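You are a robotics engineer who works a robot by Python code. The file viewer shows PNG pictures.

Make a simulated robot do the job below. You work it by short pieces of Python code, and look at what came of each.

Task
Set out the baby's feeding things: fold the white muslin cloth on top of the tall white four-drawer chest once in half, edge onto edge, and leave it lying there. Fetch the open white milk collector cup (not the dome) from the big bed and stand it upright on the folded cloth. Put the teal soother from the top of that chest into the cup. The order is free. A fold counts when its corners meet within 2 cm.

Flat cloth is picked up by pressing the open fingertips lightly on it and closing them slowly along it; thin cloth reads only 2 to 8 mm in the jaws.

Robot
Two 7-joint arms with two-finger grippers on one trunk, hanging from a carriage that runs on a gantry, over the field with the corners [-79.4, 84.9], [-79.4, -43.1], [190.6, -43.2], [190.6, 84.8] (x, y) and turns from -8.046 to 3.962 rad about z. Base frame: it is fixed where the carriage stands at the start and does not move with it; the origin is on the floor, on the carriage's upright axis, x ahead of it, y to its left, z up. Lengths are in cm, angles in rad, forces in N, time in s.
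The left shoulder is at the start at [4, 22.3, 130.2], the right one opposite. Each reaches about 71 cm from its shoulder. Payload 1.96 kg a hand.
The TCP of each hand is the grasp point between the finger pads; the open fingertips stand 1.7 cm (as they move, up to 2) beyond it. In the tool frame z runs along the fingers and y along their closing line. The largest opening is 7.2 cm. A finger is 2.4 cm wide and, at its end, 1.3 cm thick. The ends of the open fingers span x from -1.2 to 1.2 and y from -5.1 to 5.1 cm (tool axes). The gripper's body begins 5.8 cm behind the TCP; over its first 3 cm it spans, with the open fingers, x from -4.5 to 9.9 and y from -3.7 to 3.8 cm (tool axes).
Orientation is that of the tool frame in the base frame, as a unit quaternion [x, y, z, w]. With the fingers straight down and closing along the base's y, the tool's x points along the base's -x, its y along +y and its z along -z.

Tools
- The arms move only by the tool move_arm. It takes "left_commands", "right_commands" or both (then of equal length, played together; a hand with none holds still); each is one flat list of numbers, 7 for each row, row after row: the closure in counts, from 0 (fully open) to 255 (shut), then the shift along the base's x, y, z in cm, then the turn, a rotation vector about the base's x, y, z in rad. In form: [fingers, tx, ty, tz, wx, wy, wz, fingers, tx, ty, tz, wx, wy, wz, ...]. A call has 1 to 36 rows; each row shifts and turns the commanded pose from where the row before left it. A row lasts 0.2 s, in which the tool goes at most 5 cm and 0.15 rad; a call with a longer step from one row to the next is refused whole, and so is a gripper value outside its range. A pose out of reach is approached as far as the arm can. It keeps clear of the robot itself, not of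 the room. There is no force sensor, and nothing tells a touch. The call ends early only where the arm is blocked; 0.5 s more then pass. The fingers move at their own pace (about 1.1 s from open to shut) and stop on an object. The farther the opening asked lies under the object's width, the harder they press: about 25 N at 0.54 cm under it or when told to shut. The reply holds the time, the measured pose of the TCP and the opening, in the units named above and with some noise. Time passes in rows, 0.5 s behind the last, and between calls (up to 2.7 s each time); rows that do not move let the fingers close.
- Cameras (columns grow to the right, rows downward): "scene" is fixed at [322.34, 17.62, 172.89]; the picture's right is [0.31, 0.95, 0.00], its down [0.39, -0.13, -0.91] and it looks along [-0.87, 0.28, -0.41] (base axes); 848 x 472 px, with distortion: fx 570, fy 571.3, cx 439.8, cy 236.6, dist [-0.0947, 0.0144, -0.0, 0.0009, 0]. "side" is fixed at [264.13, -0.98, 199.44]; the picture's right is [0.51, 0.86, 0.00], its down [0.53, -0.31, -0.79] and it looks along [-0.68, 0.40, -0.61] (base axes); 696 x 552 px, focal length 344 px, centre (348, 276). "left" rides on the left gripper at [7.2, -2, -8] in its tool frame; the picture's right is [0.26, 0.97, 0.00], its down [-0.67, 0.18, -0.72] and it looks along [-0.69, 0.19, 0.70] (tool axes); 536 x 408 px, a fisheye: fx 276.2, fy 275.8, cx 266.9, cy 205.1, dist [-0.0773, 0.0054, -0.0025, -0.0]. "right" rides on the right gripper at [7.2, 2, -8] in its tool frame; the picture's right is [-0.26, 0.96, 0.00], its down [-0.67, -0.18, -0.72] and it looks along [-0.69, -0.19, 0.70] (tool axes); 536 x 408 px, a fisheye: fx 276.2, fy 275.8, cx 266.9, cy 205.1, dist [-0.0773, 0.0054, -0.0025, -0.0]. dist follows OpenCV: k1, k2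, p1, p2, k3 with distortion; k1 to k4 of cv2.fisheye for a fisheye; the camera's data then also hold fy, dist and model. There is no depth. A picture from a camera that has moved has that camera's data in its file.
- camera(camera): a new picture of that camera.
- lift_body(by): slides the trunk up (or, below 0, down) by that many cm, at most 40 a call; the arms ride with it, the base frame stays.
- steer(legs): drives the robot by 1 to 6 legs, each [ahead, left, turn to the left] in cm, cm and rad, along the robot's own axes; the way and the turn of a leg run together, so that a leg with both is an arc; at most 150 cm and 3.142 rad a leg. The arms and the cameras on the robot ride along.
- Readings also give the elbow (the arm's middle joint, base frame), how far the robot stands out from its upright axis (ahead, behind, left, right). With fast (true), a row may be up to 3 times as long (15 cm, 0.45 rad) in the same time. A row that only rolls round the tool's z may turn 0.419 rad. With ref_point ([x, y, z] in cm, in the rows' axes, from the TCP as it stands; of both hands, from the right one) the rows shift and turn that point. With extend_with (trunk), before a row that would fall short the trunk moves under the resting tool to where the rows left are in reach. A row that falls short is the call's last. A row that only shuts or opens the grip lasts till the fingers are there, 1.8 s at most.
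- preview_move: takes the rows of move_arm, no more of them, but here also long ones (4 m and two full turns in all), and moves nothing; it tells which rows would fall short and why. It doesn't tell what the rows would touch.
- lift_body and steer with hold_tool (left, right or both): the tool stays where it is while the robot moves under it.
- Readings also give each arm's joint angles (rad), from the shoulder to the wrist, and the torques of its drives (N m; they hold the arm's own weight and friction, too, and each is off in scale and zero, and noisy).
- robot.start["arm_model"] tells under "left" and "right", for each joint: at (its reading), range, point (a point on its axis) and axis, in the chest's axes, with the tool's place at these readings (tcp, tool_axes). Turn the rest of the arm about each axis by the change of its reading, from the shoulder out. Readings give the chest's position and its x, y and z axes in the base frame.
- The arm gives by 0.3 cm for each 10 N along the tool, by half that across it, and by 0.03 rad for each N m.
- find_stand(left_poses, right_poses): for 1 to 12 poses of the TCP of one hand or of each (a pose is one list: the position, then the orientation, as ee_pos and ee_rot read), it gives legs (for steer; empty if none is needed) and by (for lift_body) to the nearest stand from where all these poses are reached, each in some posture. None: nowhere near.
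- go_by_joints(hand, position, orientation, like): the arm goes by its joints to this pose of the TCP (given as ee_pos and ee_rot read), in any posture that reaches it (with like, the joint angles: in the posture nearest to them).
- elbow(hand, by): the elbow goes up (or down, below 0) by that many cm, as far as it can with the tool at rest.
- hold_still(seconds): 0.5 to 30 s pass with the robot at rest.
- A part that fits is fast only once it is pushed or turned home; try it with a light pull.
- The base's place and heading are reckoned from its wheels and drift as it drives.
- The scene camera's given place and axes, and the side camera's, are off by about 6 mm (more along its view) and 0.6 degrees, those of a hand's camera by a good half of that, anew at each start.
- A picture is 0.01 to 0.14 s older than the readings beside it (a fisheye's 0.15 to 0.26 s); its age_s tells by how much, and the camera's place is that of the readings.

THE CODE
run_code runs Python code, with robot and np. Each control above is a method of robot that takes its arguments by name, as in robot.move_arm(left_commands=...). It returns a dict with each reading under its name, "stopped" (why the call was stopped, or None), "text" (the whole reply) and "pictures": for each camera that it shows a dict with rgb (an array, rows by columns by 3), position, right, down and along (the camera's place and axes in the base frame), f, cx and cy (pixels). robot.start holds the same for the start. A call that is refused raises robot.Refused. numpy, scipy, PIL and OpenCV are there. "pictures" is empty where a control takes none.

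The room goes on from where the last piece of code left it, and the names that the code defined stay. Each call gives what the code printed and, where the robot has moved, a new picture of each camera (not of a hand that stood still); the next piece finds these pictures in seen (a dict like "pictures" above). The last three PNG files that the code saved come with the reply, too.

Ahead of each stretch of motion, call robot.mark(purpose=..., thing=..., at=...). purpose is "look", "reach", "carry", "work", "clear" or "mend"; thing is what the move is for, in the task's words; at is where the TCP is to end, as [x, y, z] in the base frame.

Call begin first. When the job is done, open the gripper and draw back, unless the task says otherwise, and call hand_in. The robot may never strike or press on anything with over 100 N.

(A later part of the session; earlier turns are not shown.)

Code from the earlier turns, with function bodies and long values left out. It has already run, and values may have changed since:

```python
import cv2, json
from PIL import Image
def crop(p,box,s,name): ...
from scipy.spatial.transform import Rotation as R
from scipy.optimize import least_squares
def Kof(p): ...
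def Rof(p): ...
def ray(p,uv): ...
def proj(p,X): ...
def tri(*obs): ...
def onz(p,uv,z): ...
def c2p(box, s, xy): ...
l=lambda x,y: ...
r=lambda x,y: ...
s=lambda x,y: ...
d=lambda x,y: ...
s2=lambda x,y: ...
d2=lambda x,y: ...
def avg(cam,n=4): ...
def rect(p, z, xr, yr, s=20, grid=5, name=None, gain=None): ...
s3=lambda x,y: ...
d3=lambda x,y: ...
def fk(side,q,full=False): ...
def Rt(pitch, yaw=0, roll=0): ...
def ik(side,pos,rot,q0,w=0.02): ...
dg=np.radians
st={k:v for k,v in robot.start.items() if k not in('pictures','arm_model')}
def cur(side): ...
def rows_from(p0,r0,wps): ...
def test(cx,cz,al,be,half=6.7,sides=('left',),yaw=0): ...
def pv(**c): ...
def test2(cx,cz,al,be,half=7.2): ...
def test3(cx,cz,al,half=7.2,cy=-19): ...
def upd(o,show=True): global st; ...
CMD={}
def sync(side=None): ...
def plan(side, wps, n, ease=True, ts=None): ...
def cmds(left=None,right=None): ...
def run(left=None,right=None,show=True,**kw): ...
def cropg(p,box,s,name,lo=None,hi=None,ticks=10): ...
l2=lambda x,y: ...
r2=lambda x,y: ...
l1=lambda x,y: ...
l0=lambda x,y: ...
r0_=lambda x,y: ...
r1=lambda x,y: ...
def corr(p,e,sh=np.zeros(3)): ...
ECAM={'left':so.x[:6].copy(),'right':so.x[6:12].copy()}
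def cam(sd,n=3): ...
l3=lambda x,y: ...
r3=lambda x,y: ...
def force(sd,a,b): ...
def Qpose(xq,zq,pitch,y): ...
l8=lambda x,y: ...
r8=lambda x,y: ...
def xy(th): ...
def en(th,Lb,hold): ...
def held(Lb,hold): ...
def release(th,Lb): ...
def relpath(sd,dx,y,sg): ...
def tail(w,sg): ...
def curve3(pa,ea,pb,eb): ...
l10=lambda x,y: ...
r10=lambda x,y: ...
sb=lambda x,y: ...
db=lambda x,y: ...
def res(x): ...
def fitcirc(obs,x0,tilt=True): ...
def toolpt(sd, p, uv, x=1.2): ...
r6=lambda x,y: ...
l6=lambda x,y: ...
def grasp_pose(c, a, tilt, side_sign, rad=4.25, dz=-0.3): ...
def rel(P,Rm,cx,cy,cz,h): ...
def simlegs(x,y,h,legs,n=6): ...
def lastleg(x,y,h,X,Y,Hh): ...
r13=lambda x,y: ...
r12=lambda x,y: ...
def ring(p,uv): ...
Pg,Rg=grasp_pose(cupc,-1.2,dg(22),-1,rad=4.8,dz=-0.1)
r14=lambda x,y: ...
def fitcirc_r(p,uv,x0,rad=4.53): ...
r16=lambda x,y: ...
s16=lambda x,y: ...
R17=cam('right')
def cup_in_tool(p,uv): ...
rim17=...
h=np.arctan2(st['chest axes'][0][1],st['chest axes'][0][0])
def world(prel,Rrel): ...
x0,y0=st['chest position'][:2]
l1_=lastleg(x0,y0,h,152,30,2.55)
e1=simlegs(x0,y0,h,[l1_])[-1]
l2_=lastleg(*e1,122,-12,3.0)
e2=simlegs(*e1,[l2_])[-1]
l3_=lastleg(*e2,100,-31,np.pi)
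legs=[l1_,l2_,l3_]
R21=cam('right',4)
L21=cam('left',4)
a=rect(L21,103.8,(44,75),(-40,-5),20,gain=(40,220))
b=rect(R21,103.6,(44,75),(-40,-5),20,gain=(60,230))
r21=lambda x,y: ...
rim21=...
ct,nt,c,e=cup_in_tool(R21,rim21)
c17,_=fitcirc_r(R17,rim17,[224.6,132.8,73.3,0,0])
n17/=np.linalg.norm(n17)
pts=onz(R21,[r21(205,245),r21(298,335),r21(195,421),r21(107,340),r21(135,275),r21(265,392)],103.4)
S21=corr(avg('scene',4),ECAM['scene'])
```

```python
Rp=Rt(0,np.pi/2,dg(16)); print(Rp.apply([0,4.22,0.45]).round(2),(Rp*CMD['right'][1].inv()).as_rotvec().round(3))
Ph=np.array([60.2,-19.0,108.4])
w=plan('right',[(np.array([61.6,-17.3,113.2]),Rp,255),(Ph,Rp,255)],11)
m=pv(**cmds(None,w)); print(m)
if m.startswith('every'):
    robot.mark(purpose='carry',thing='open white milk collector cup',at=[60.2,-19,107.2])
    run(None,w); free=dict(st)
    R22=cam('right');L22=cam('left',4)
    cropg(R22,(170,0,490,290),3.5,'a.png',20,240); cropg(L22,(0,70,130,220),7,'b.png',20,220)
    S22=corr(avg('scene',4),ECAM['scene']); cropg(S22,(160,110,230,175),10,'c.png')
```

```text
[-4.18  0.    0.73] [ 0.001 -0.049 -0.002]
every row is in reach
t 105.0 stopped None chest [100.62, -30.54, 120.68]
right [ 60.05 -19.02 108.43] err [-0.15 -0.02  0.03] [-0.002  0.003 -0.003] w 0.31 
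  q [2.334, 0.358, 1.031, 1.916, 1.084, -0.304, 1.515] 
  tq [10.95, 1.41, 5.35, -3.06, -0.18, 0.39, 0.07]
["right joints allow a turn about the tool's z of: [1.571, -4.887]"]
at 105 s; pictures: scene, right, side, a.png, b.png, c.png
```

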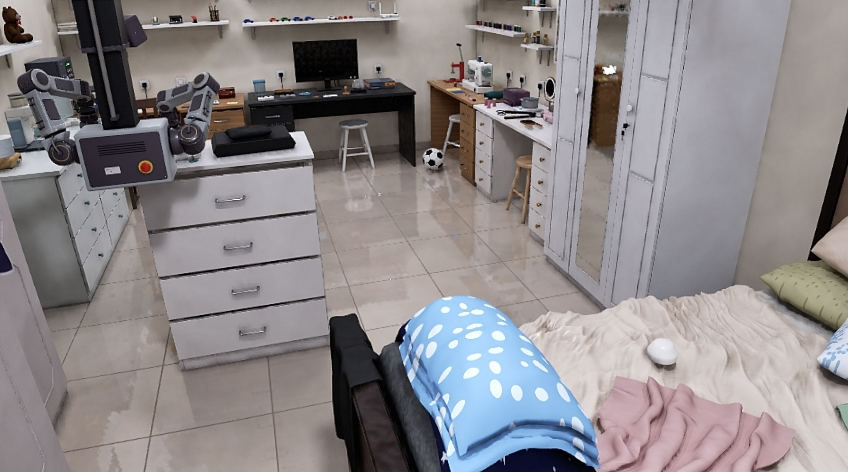

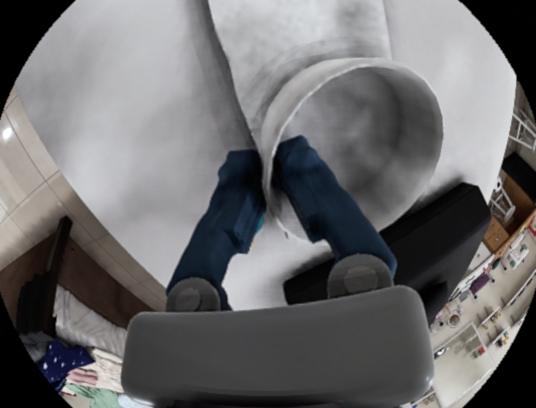

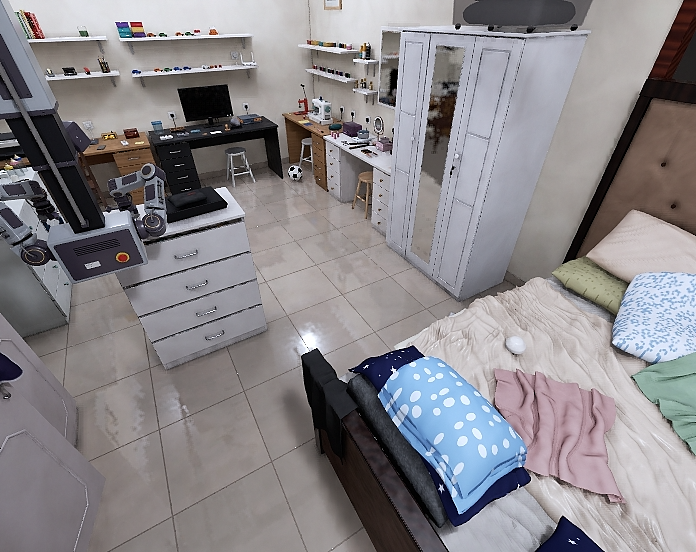

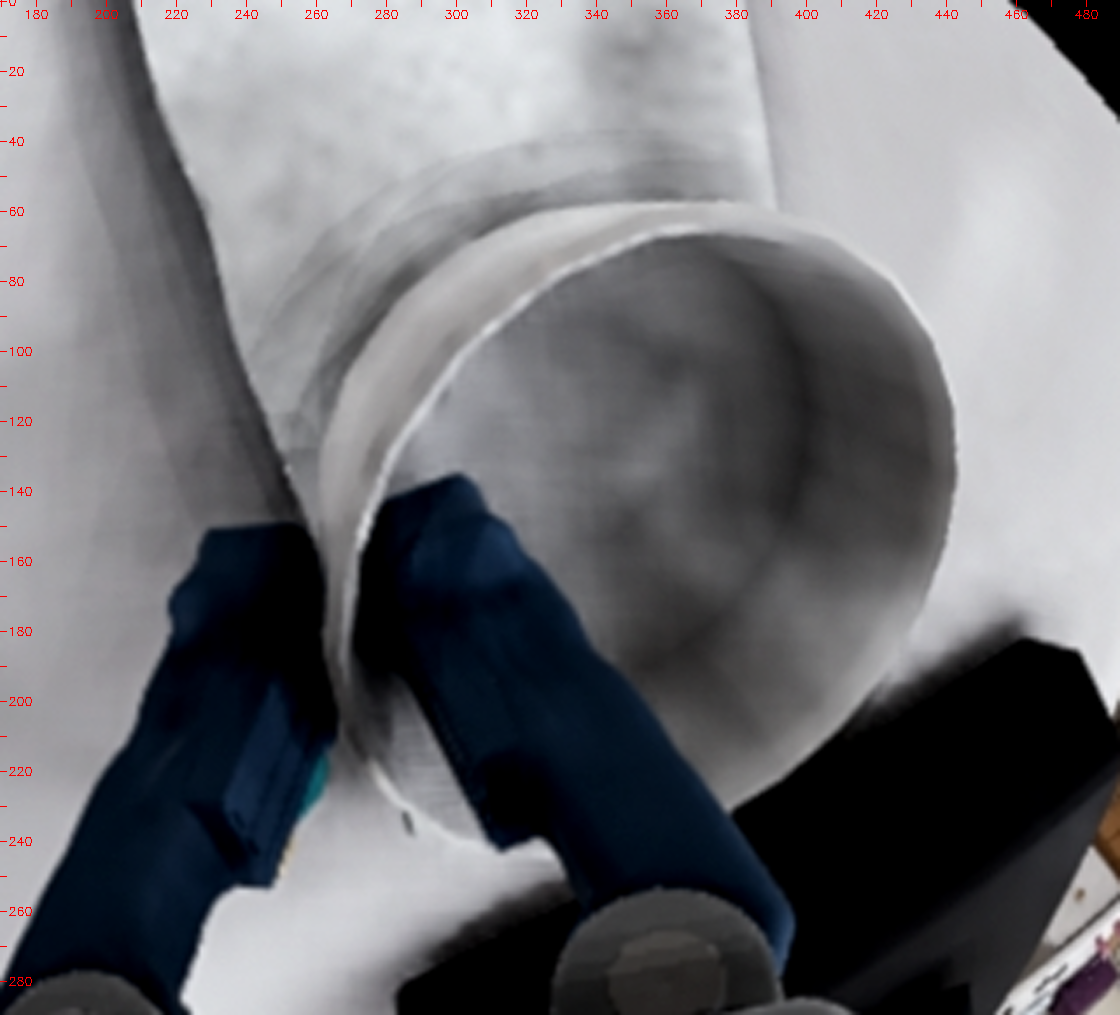

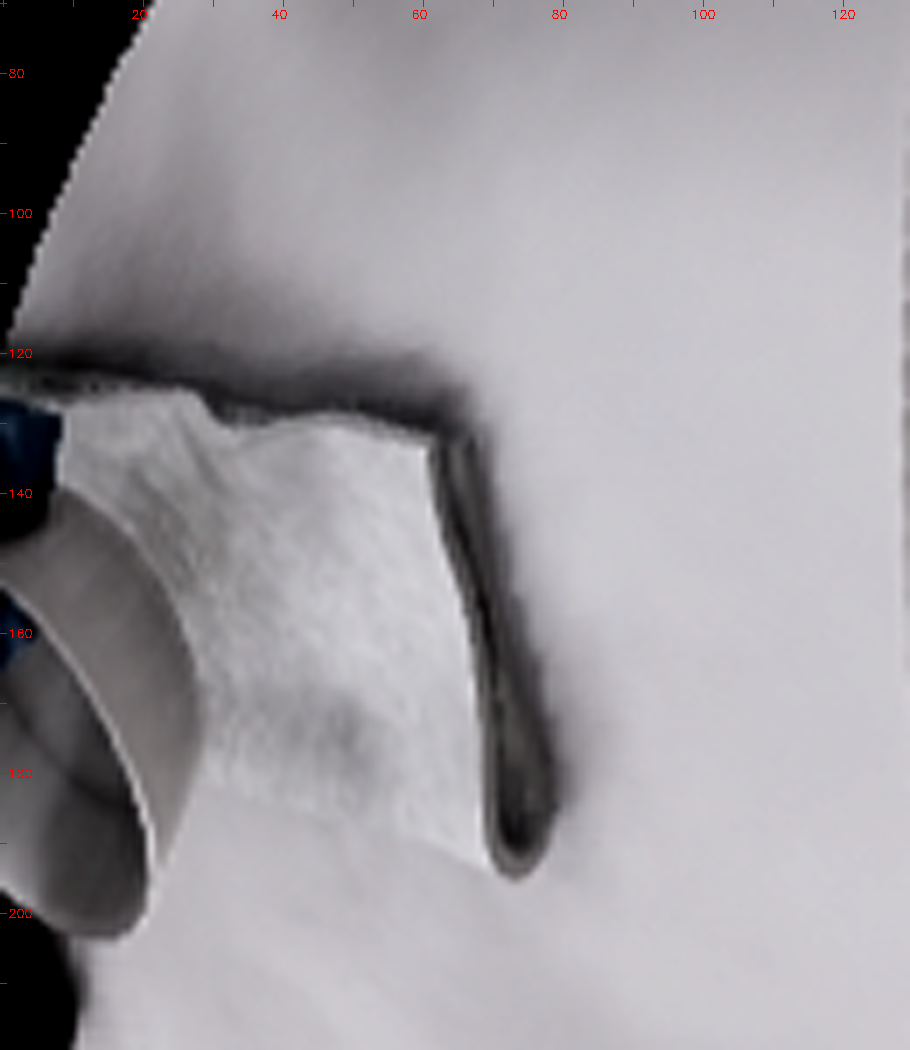

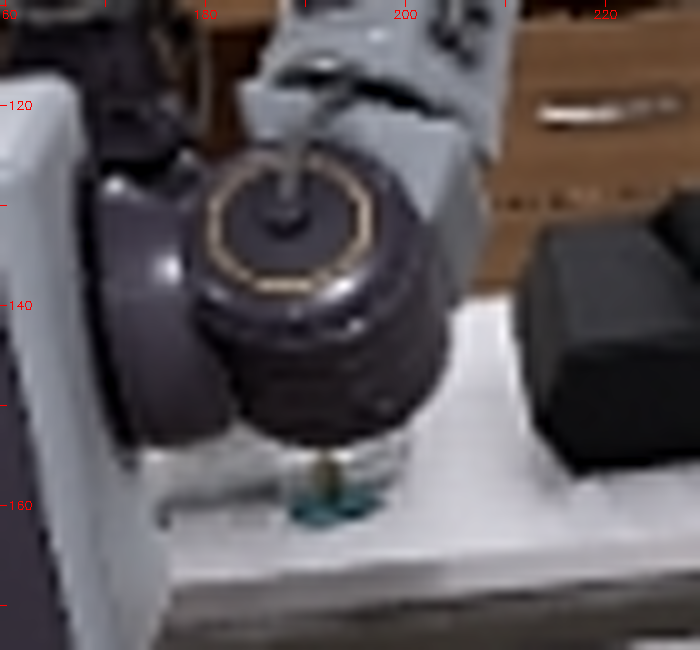

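```python
w=plan('right',[(np.array([60.25,-19.0,106.95]),Rp,255)],5)
run(None,w); print(force('right',free,st))
R23=cam('right');L23=cam('left',4)
im=R23['rgb'].copy()
for x,y in rim21: cv2.circle(im,(int(round(x)),int(round(y))),1,(255,0,0),-1)
cropg({'rgb':im},(170,0,490,290),3.5,'a.png',20,240); cropg(L23,(0,70,130,220),7,'b.png',20,220)
```

```text
t 106.4 stopped None chest [100.62, -30.54, 120.68]
right [ 60.08 -19.05 106.99] err [-0.17 -0.05  0.04] [-0.001  0.003  0.   ] w 0.31 
  q [2.302, 0.356, 1.016, 1.93, 1.065, -0.262, 1.527] 
  tq [10.56, 0.96, 5.15, -3.17, -0.1, 0.33, 0.1]
["right joints allow a turn about the tool's z of: [1.571, -4.887]"]
(array([0. , 0.2, 0.8]), array([-0.39, -0.45, -0.2 , -0.11,  0.08, -0.06,  0.03]))
at 106 s; pictures: scene, right, side, a.png, b.png
```

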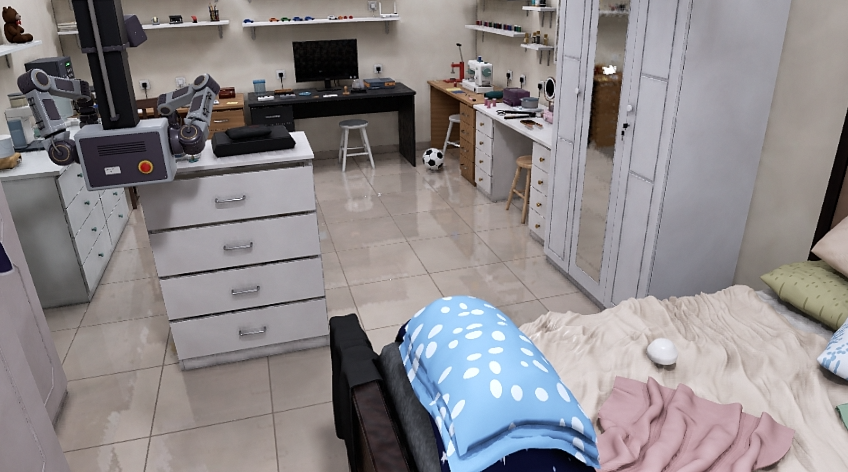

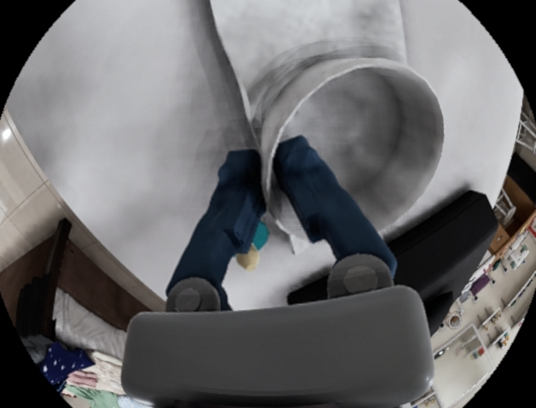

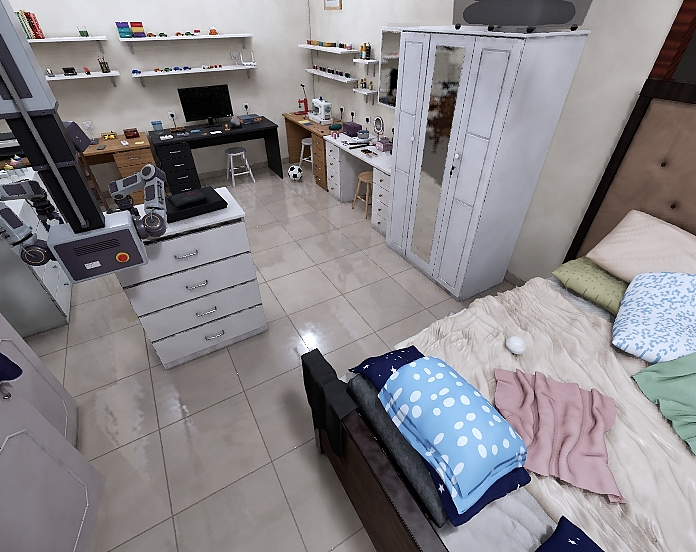

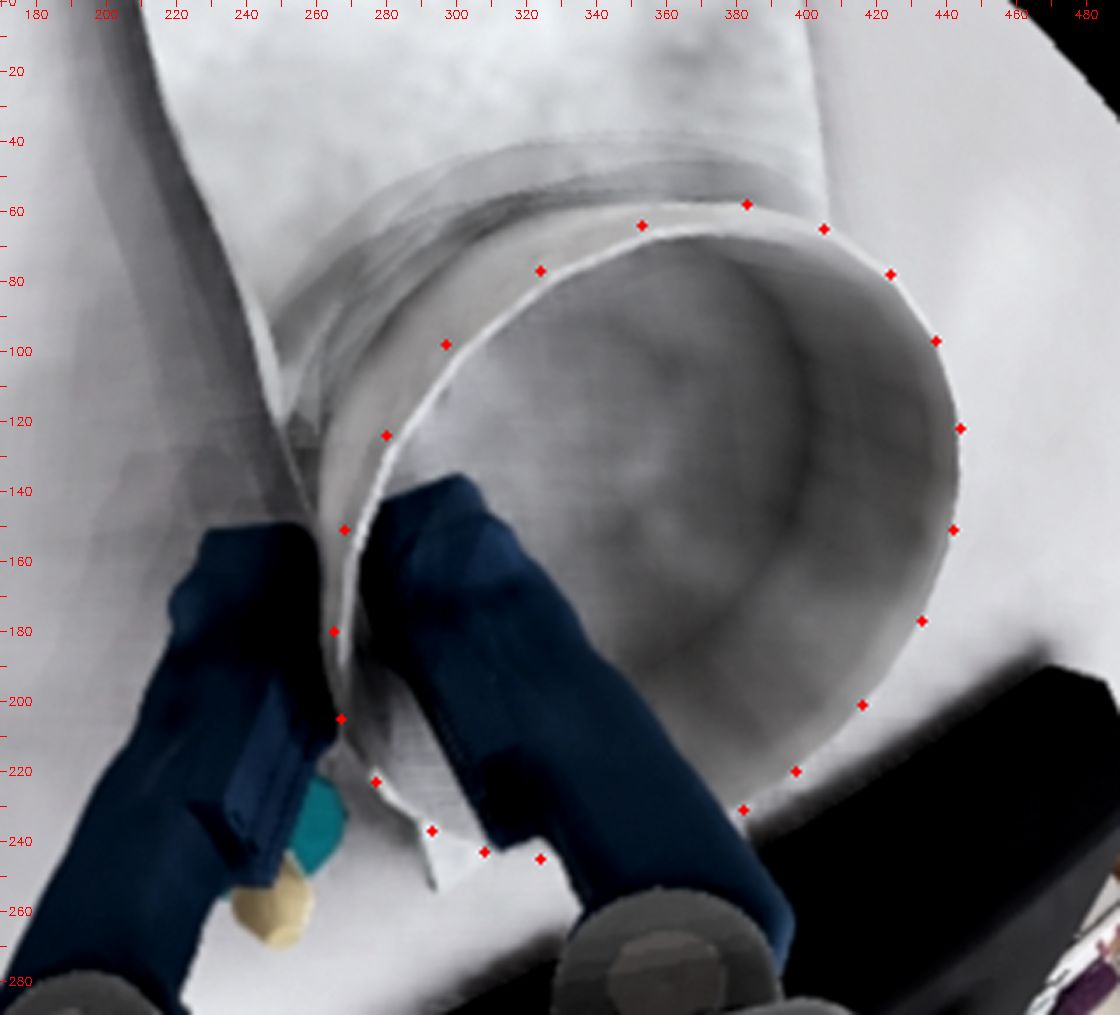

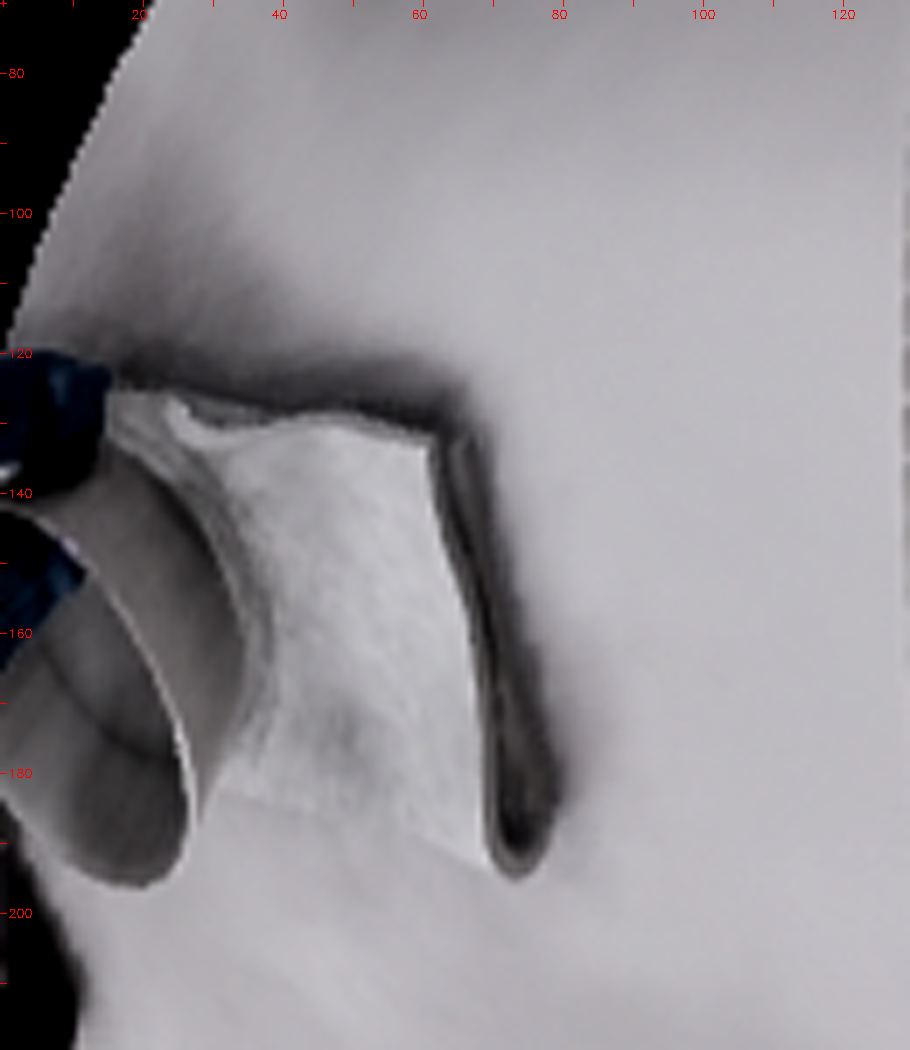

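```python
w=plan('right',[(np.array([60.25,-19.0,106.72]),Rp,255)],2)
p=w[-1][1]
w+=[(215,p,Rp),(185,p,Rp)]
run(None,w); print(force('right',free,st))
R24=cam('right');L24=cam('left',4)
im=R24['rgb'].copy()
for x,y in rim21: cv2.circle(im,(int(round(x)),int(round(y))),1,(255,0,0),-1)
cropg({'rgb':im},(170,0,490,290),3.5,'a.png',20,240); cropg(L24,(0,70,130,220),7,'b.png',20,220)
```

```text
t 107.9 stopped None chest [100.61, -30.54, 120.68]
right [ 60.07 -19.04 106.85] err [-0.18 -0.04  0.13] [-0.002  0.003 -0.003] w 1.95 
  q [2.297, 0.356, 1.012, 1.932, 1.061, -0.255, 1.531] 
  tq [11.56, 1.03, 5.25, -3.01, -0.08, 0.2, 0.1]
["right joints allow a turn about the tool's z of: [1.571, -4.887]"]
(array([ 1.4,  0.4, -1.3]), array([ 0.61, -0.38, -0.1 ,  0.05,  0.1 , -0.19,  0.03]))
at 108 s; pictures: scene, right, side, a.png, b.png
```

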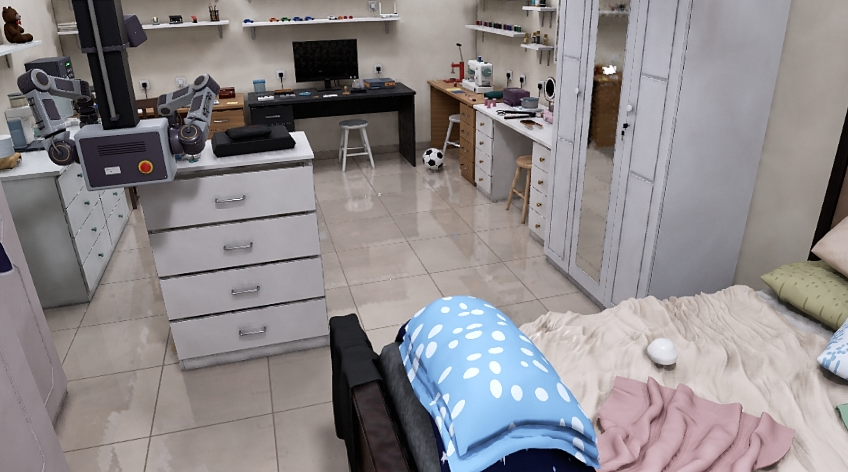

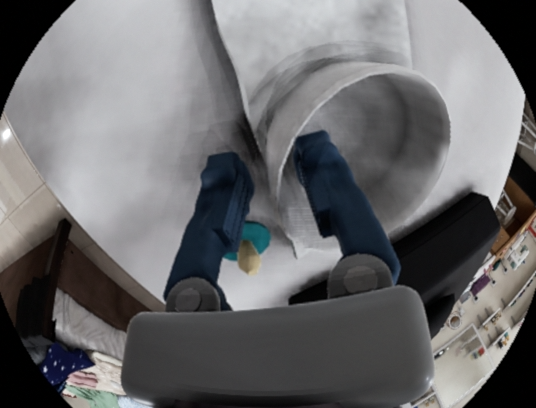

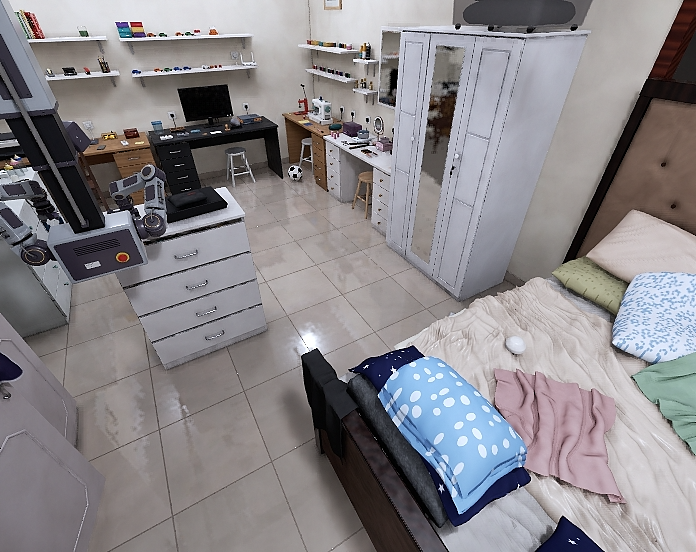

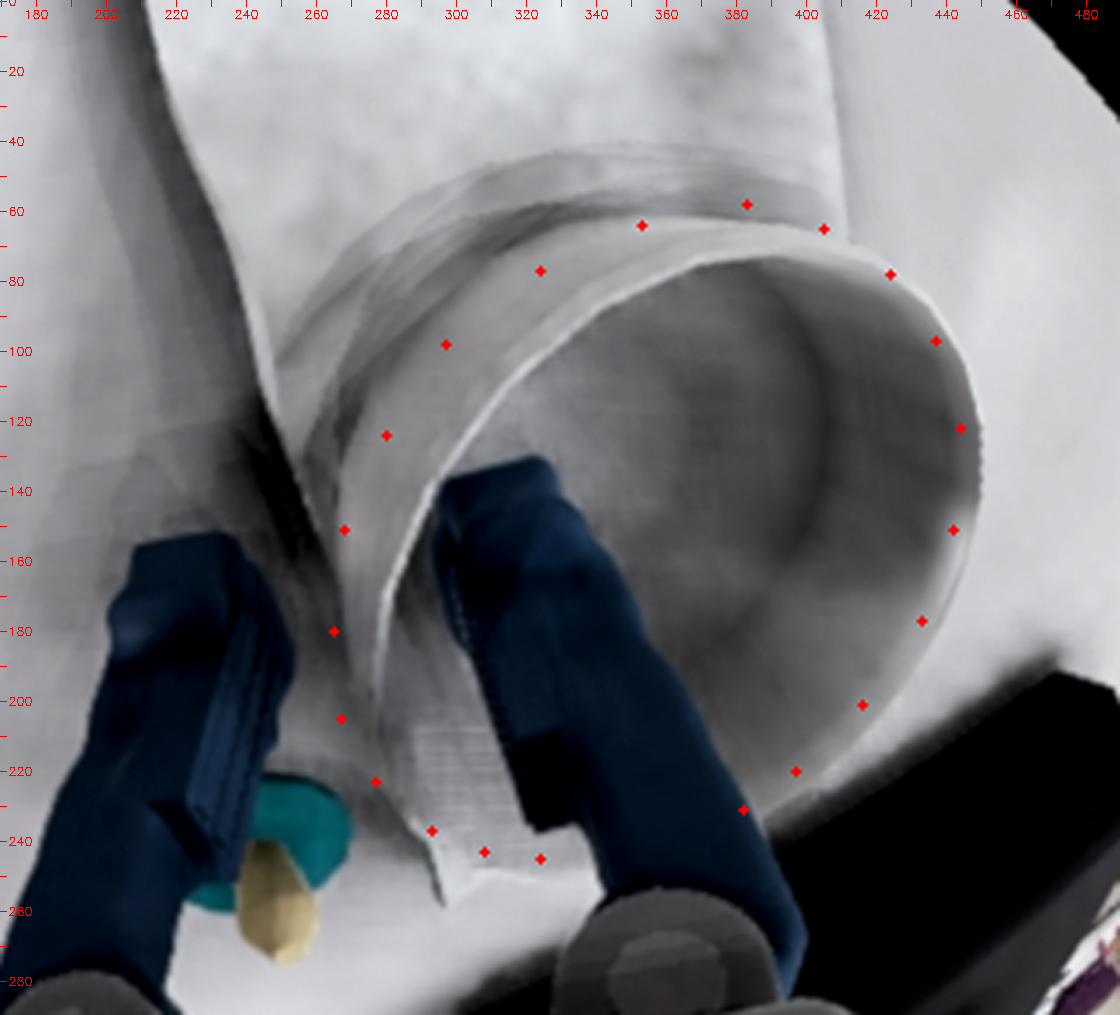

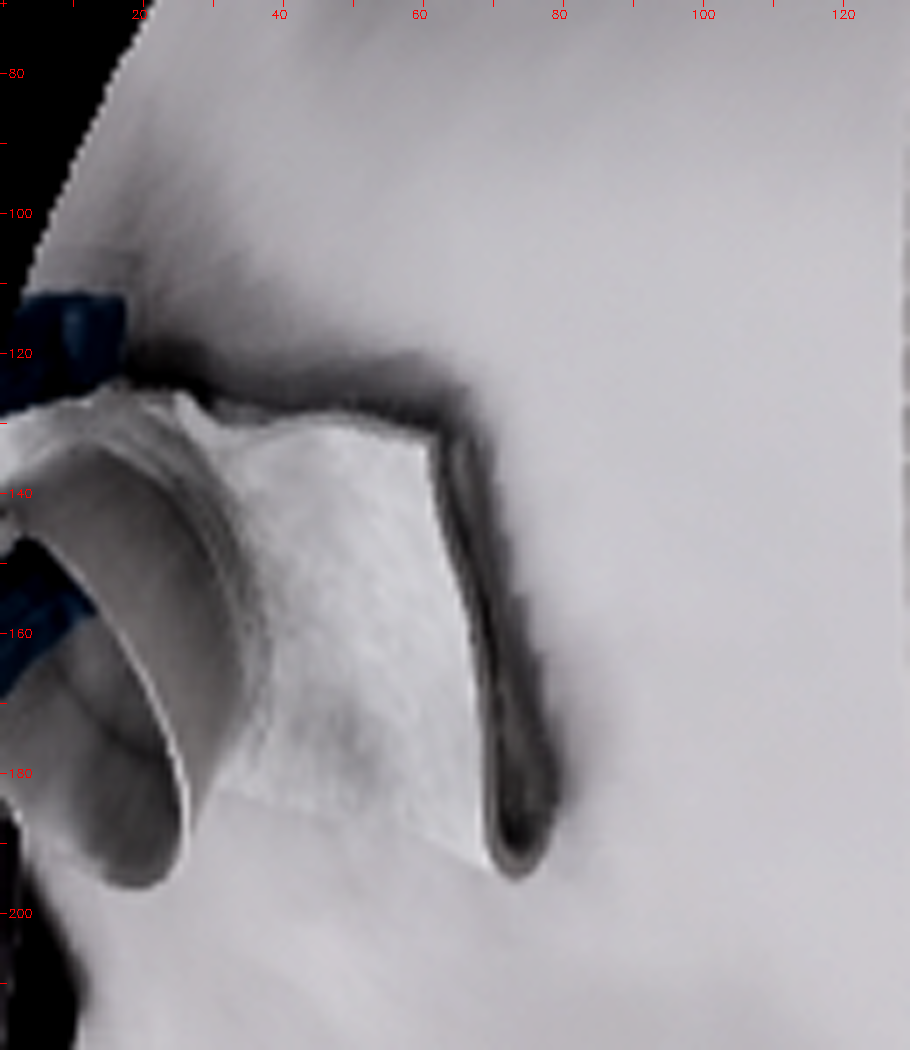

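```python
Rv=Rt(0,np.pi/2,0)
robot.mark(purpose='clear',thing='open white milk collector cup',at=[60.6,-18.9,110.8])
w=plan('right',[(np.array([60.45,-19.0,109.6]),Rp,185),(np.array([61.3,-17.6,111.4]),Rt(0,np.pi/2,dg(11)),185),(np.array([63.15,-12.35,109.3]),Rv,160)],12)
w=[(185 if i<7 else 160,p,r_) for i,(g,p,r_) in enumerate(w)]
m=pv(**cmds(None,w)); print(m)
if m.startswith('every'):
    robot.mark(purpose='reach',thing='teal soother',at=[63.0,-12.35,105.6])
    run(None,w); free=dict(st)
    R25=cam('right',4);L25=cam('left',4)
    cropg(R25,(170,0,490,260),4,'a.png',20,240); cropg(L25,(0,70,130,220),7,'b.png',20,220)
```

```text
every row is in reach
t 110.9 stopped None chest [100.62, -30.54, 120.68]
right [ 62.96 -12.32 109.33] err [-0.19  0.03  0.03] [-0.004 -0.001  0.003] w 2.65 
  q [2.384, 0.51, 0.944, 1.866, 1.197, -0.613, 1.251] 
  tq [10.32, -0.27, 5.1, -3.13, -0.04, -0.05, 0.08]
["right joints allow a turn about the tool's z of: [1.745, -4.538]"]
at 111 s; pictures: scene, right, side, a.png, b.png
```

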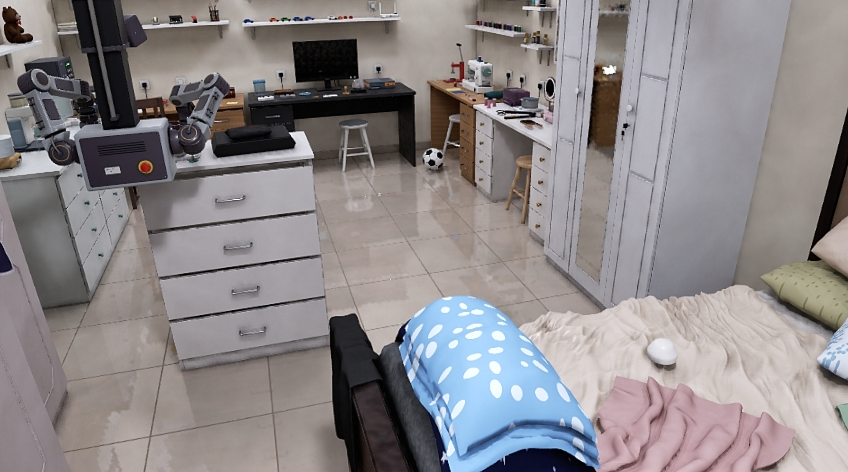

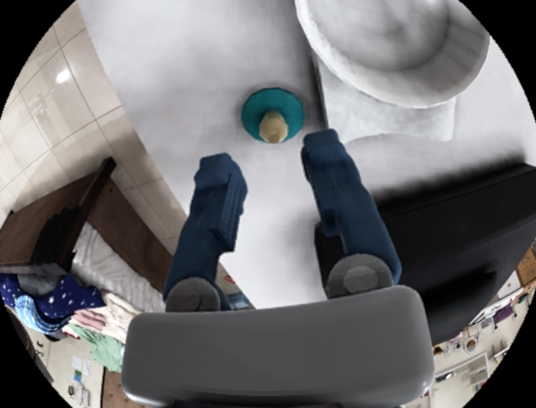

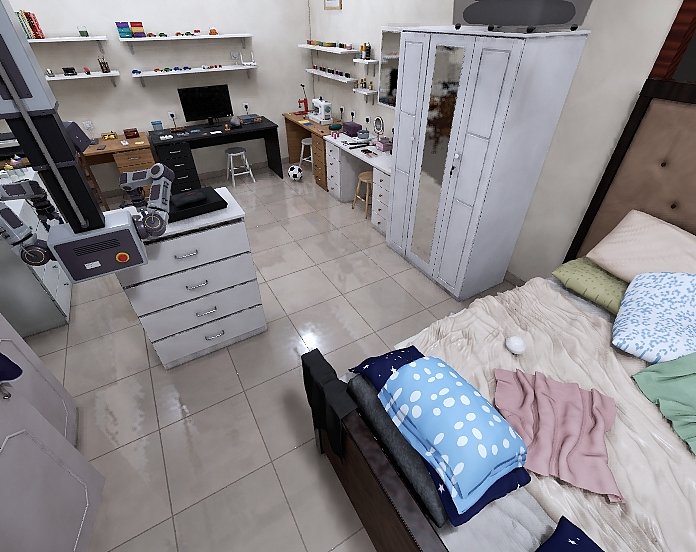

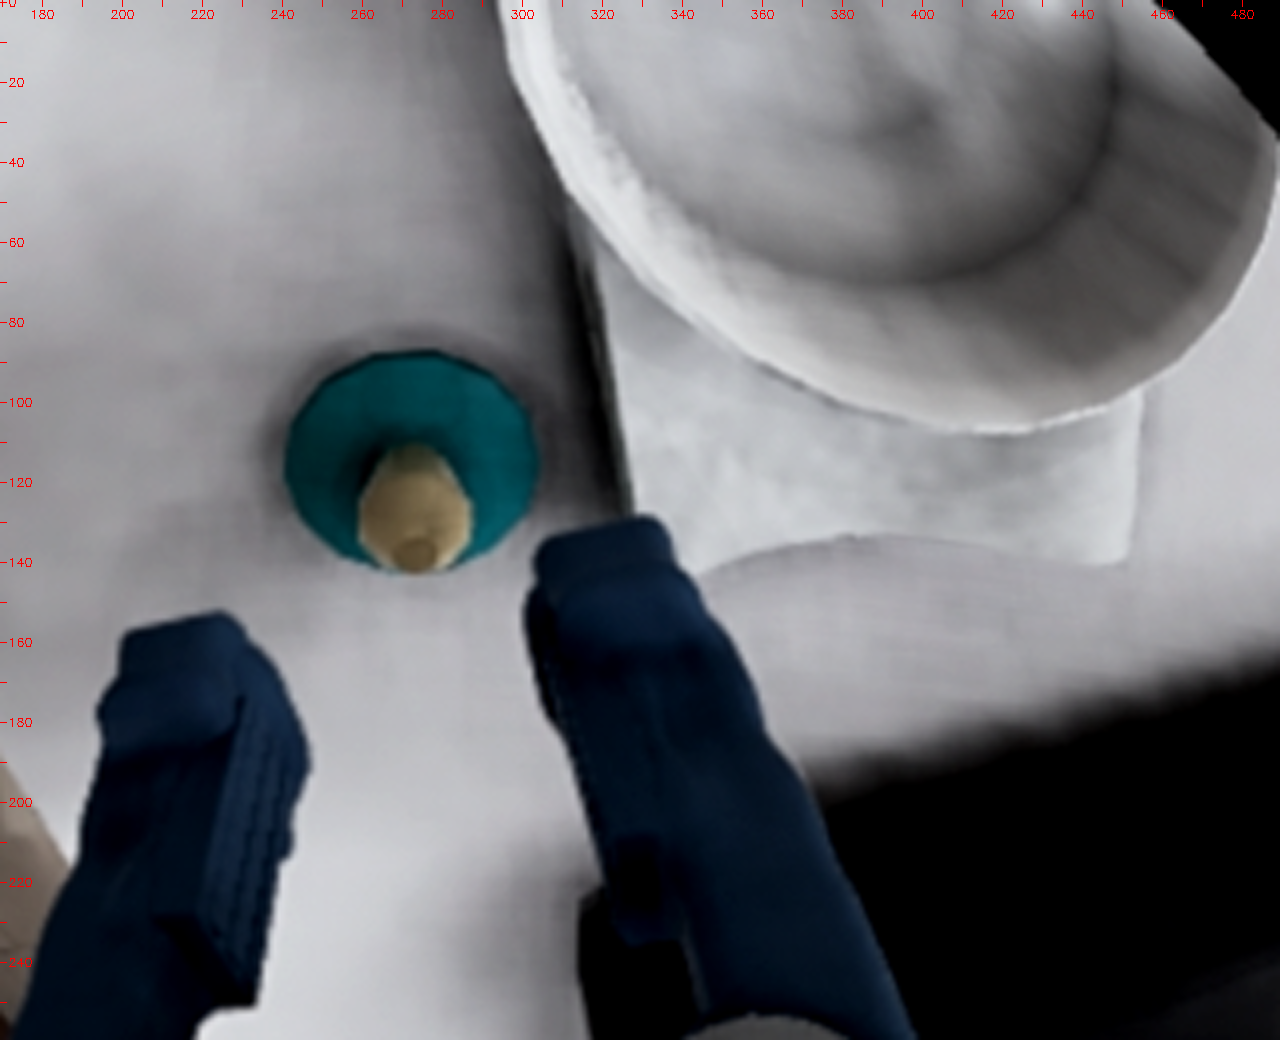

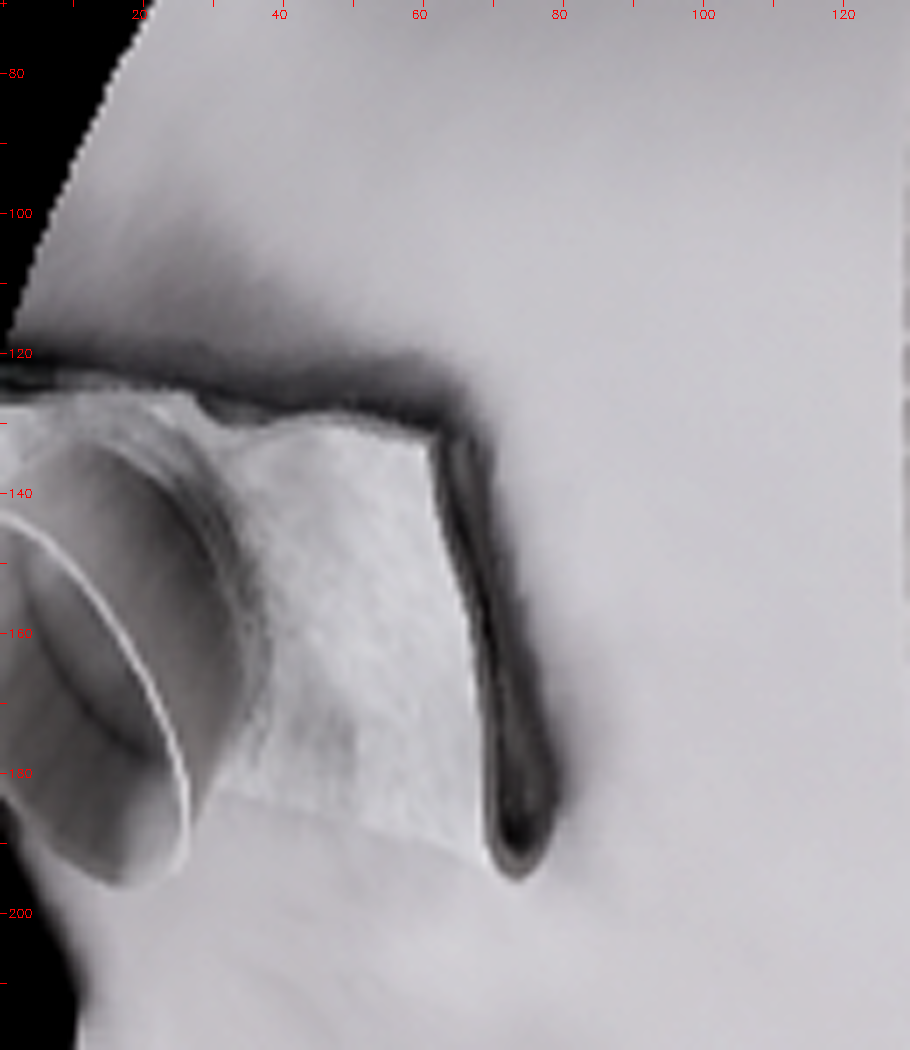

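```python
r25=lambda x,y:c2p((170,0),4,(x,y)); r24=lambda x,y:c2p((170,0),3.5,(x,y)); l25=lambda x,y:c2p((0,70),7,(x,y))
tipX=tri((R25,r25(417,553)),(R21,r21(232,362)),(R24,r24(281,955))); print('tip',tipX)
pts=onz(R25,[r25(425,352),r25(500,385),r25(540,465),r25(505,540),r25(340,555),r25(285,470),r25(310,398)],103.35); cs=least_squares(lambda v:np.hypot(pts[:,0]-v[0],pts[:,1]-v[1])-v[2],[62.7,-12.5,2]).x; print('shield',cs)
for z in (104.6,104.8,105.0,105.2): print(z,onz(R25,[r25(358,520),r25(473,518)],z).round(2).tolist())
rim25=np.array([r25(*p) for p in [(500,10),(520,95),(570,195),(650,290),(760,365),(880,415),(990,434),(1100,415),(1185,355),(1245,275),(1278,185)]])
rimL=np.array([l25(*p) for p in [(5,513),(60,540),(120,610),(165,700),(190,800),(175,865),(125,888),(60,865),(10,812)]])
print('cup',fitcirc_r(R25,rim25,[55.8,-19,107.8,0,0]),fitcirc([(R25,rim25),(L25,rimL)],[55.8,-19,107.8,4.5,0,0]))
rim24=np.array([r24(*p) for p in [(800,235),(880,260),(940,310),(975,390),(983,470),(965,590),(920,690),(850,765),(775,820)]])
print(fitcirc_r(R24,rim24,[55.8,-19,107.8,0,0]))
T,Rm=cur('right'); print(Rm.inv().apply(np.r_[cs[:2],104.8]-T).round(2))
```

```text
tip (array([ 62.52, -12.25, 105.45]), [[-1.4, 3.3], [1.4, -1.2], [-1.0, -1.6]])
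shield [ 62.37045723 -12.58457136   1.81374475]
104.6 [[63.13, -12.63, 104.6], [61.65, -12.27, 104.6]]
104.8 [[63.1, -12.74, 104.8], [61.64, -12.39, 104.8]]
105.0 [[63.06, -12.85, 105.0], [61.63, -12.5, 105.0]]
105.2 [[63.02, -12.96, 105.2], [61.61, -12.62, 105.2]]
cup (array([ 5.55310e+01, -1.87330e+01,  1.07773e+02,  5.00000e-03,
       -2.60000e-02]), np.float64(0.06)) (array([ 5.5540e+01, -1.8650e+01,  1.0764e+02,  4.4800e+00,  4.0000e-02,
       -4.0000e-02]), np.float64(0.09))
(array([ 5.3717e+01, -1.7890e+01,  1.0716e+02, -5.5000e-02, -1.5000e-01]), np.float64(0.09))
[0.24 0.6  4.53]
at 111 s; pictures: none, as the robot has not moved
```

```python
print('cloth edge',onz(R25,[r25(607,300),r25(634,505)],103.9).round(2)+[0.45,0,0])
Gs=np.array([63.1,-12.52,105.55])
w=plan('right',[(np.array([63.1,-12.5,107.6]),Rv,178),(Gs,Rv,178)],7); w=[(178,p,r_) for g,p,r_ in w]
robot.mark(purpose='reach',thing='teal soother',at=[62.9,-12.5,105.55])
run(None,w); print(force('right',free,st))
R26=cam('right'); cropg(R26,(180,70,400,270),5,'a.png',10,220)
```

```text
cloth edge [[ 59.71 -14.75 103.9 ]
 [ 59.87 -11.57 103.9 ]]
t 112.7 stopped None chest [100.61, -30.54, 120.68]
right [ 62.93 -12.54 105.71] err [-0.17 -0.02  0.16] [-0.003 -0.003  0.   ] w 2.21 
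  q [2.299, 0.515, 0.92, 1.899, 1.133, -0.511, 1.293] 
  tq [10.79, -0.31, 5.28, -2.76, -0.12, 0.05, 0.14]
["right joints allow a turn about the tool's z of: [1.745, -4.538]"]
(array([-0.3, -0.3, -0.2]), array([ 0.47, -0.04,  0.18,  0.37, -0.08,  0.1 ,  0.06]))
at 113 s; pictures: scene, right, side, a.png
```

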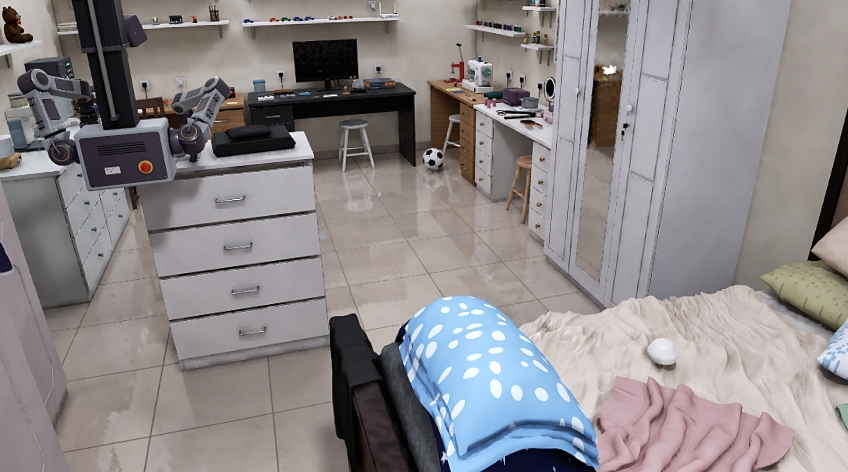

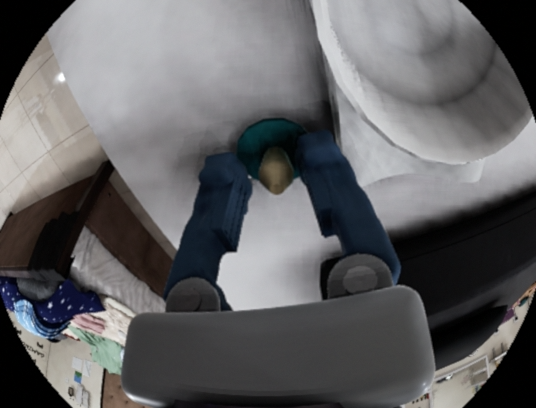

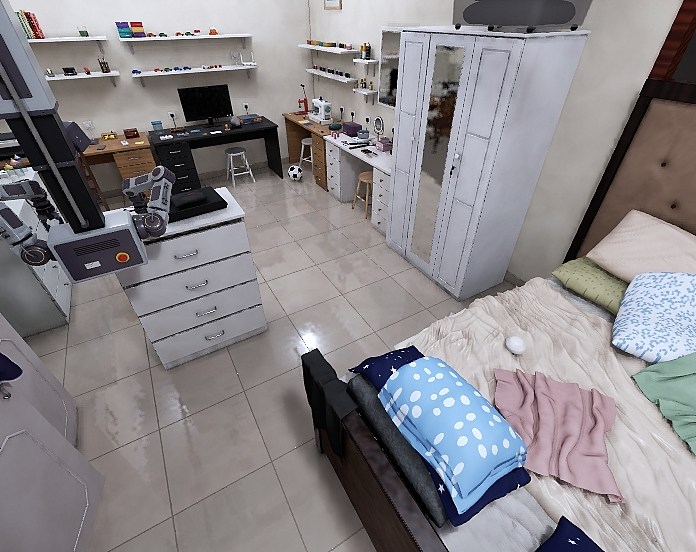

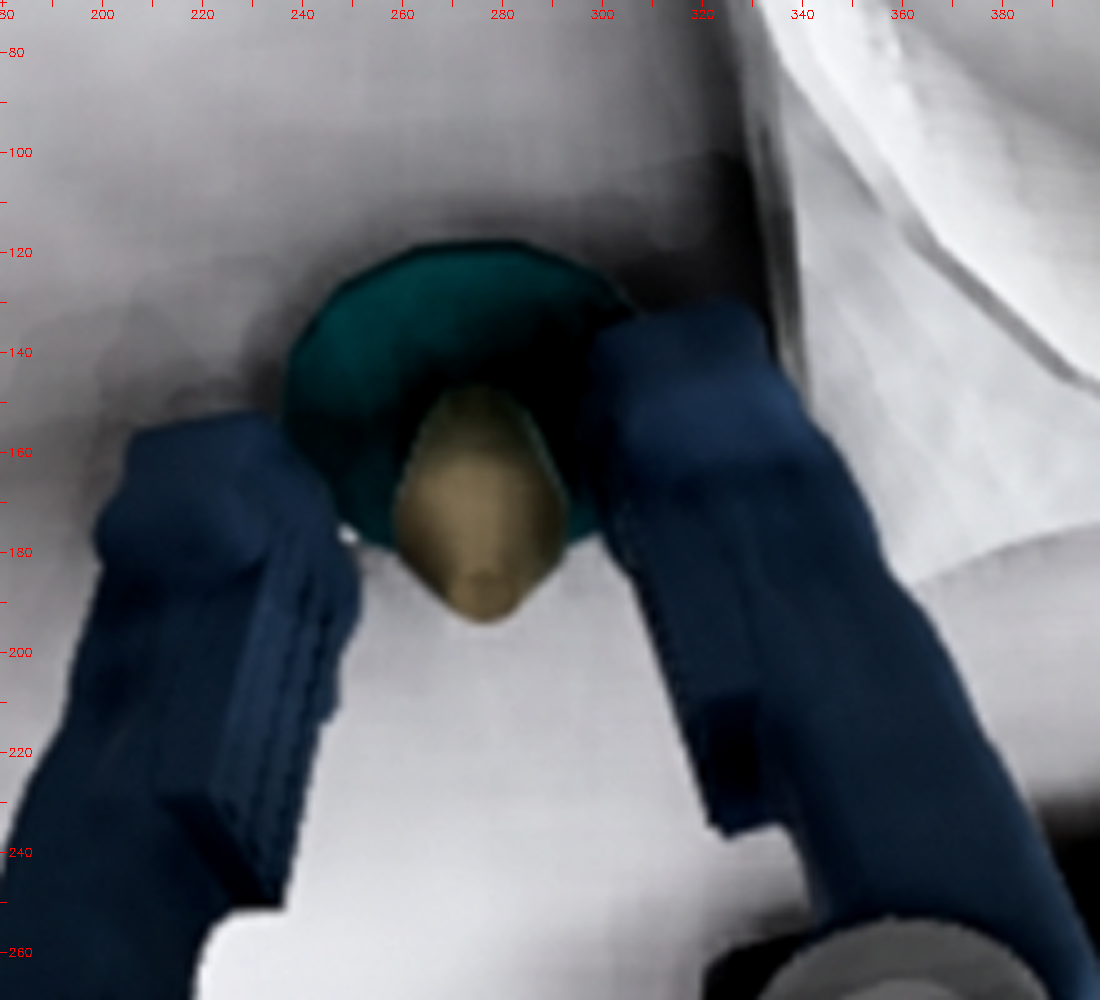

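```python
Gs=np.array([62.95,-12.52,105.22])
w=plan('right',[(Gs,Rv,178)],2)
w+=[(238,Gs,Rv)]*2
run(None,w); print(force('right',free,st))
R27=cam('right'); cropg(R27,(180,70,400,270),5,'a.png',10,220)
```

```text
t 114.0 stopped None chest [100.62, -30.54, 120.68]
right [ 62.8  -12.61 105.36] err [-0.15 -0.09  0.14] [-0.001 -0.001  0.   ] w 1.29 
  q [2.29, 0.511, 0.918, 1.894, 1.127, -0.504, 1.293] 
  tq [11.48, -0.31, 5.26, -2.67, 0.01, -0.07, 0.09]
["right joints allow a turn about the tool's z of: [1.745, -4.538]"]
(array([ 0.5,  0.2, -1.9]), array([ 1.16, -0.04,  0.16,  0.46,  0.05, -0.02,  0.01]))
at 114 s; pictures: scene, right, side, a.png
```

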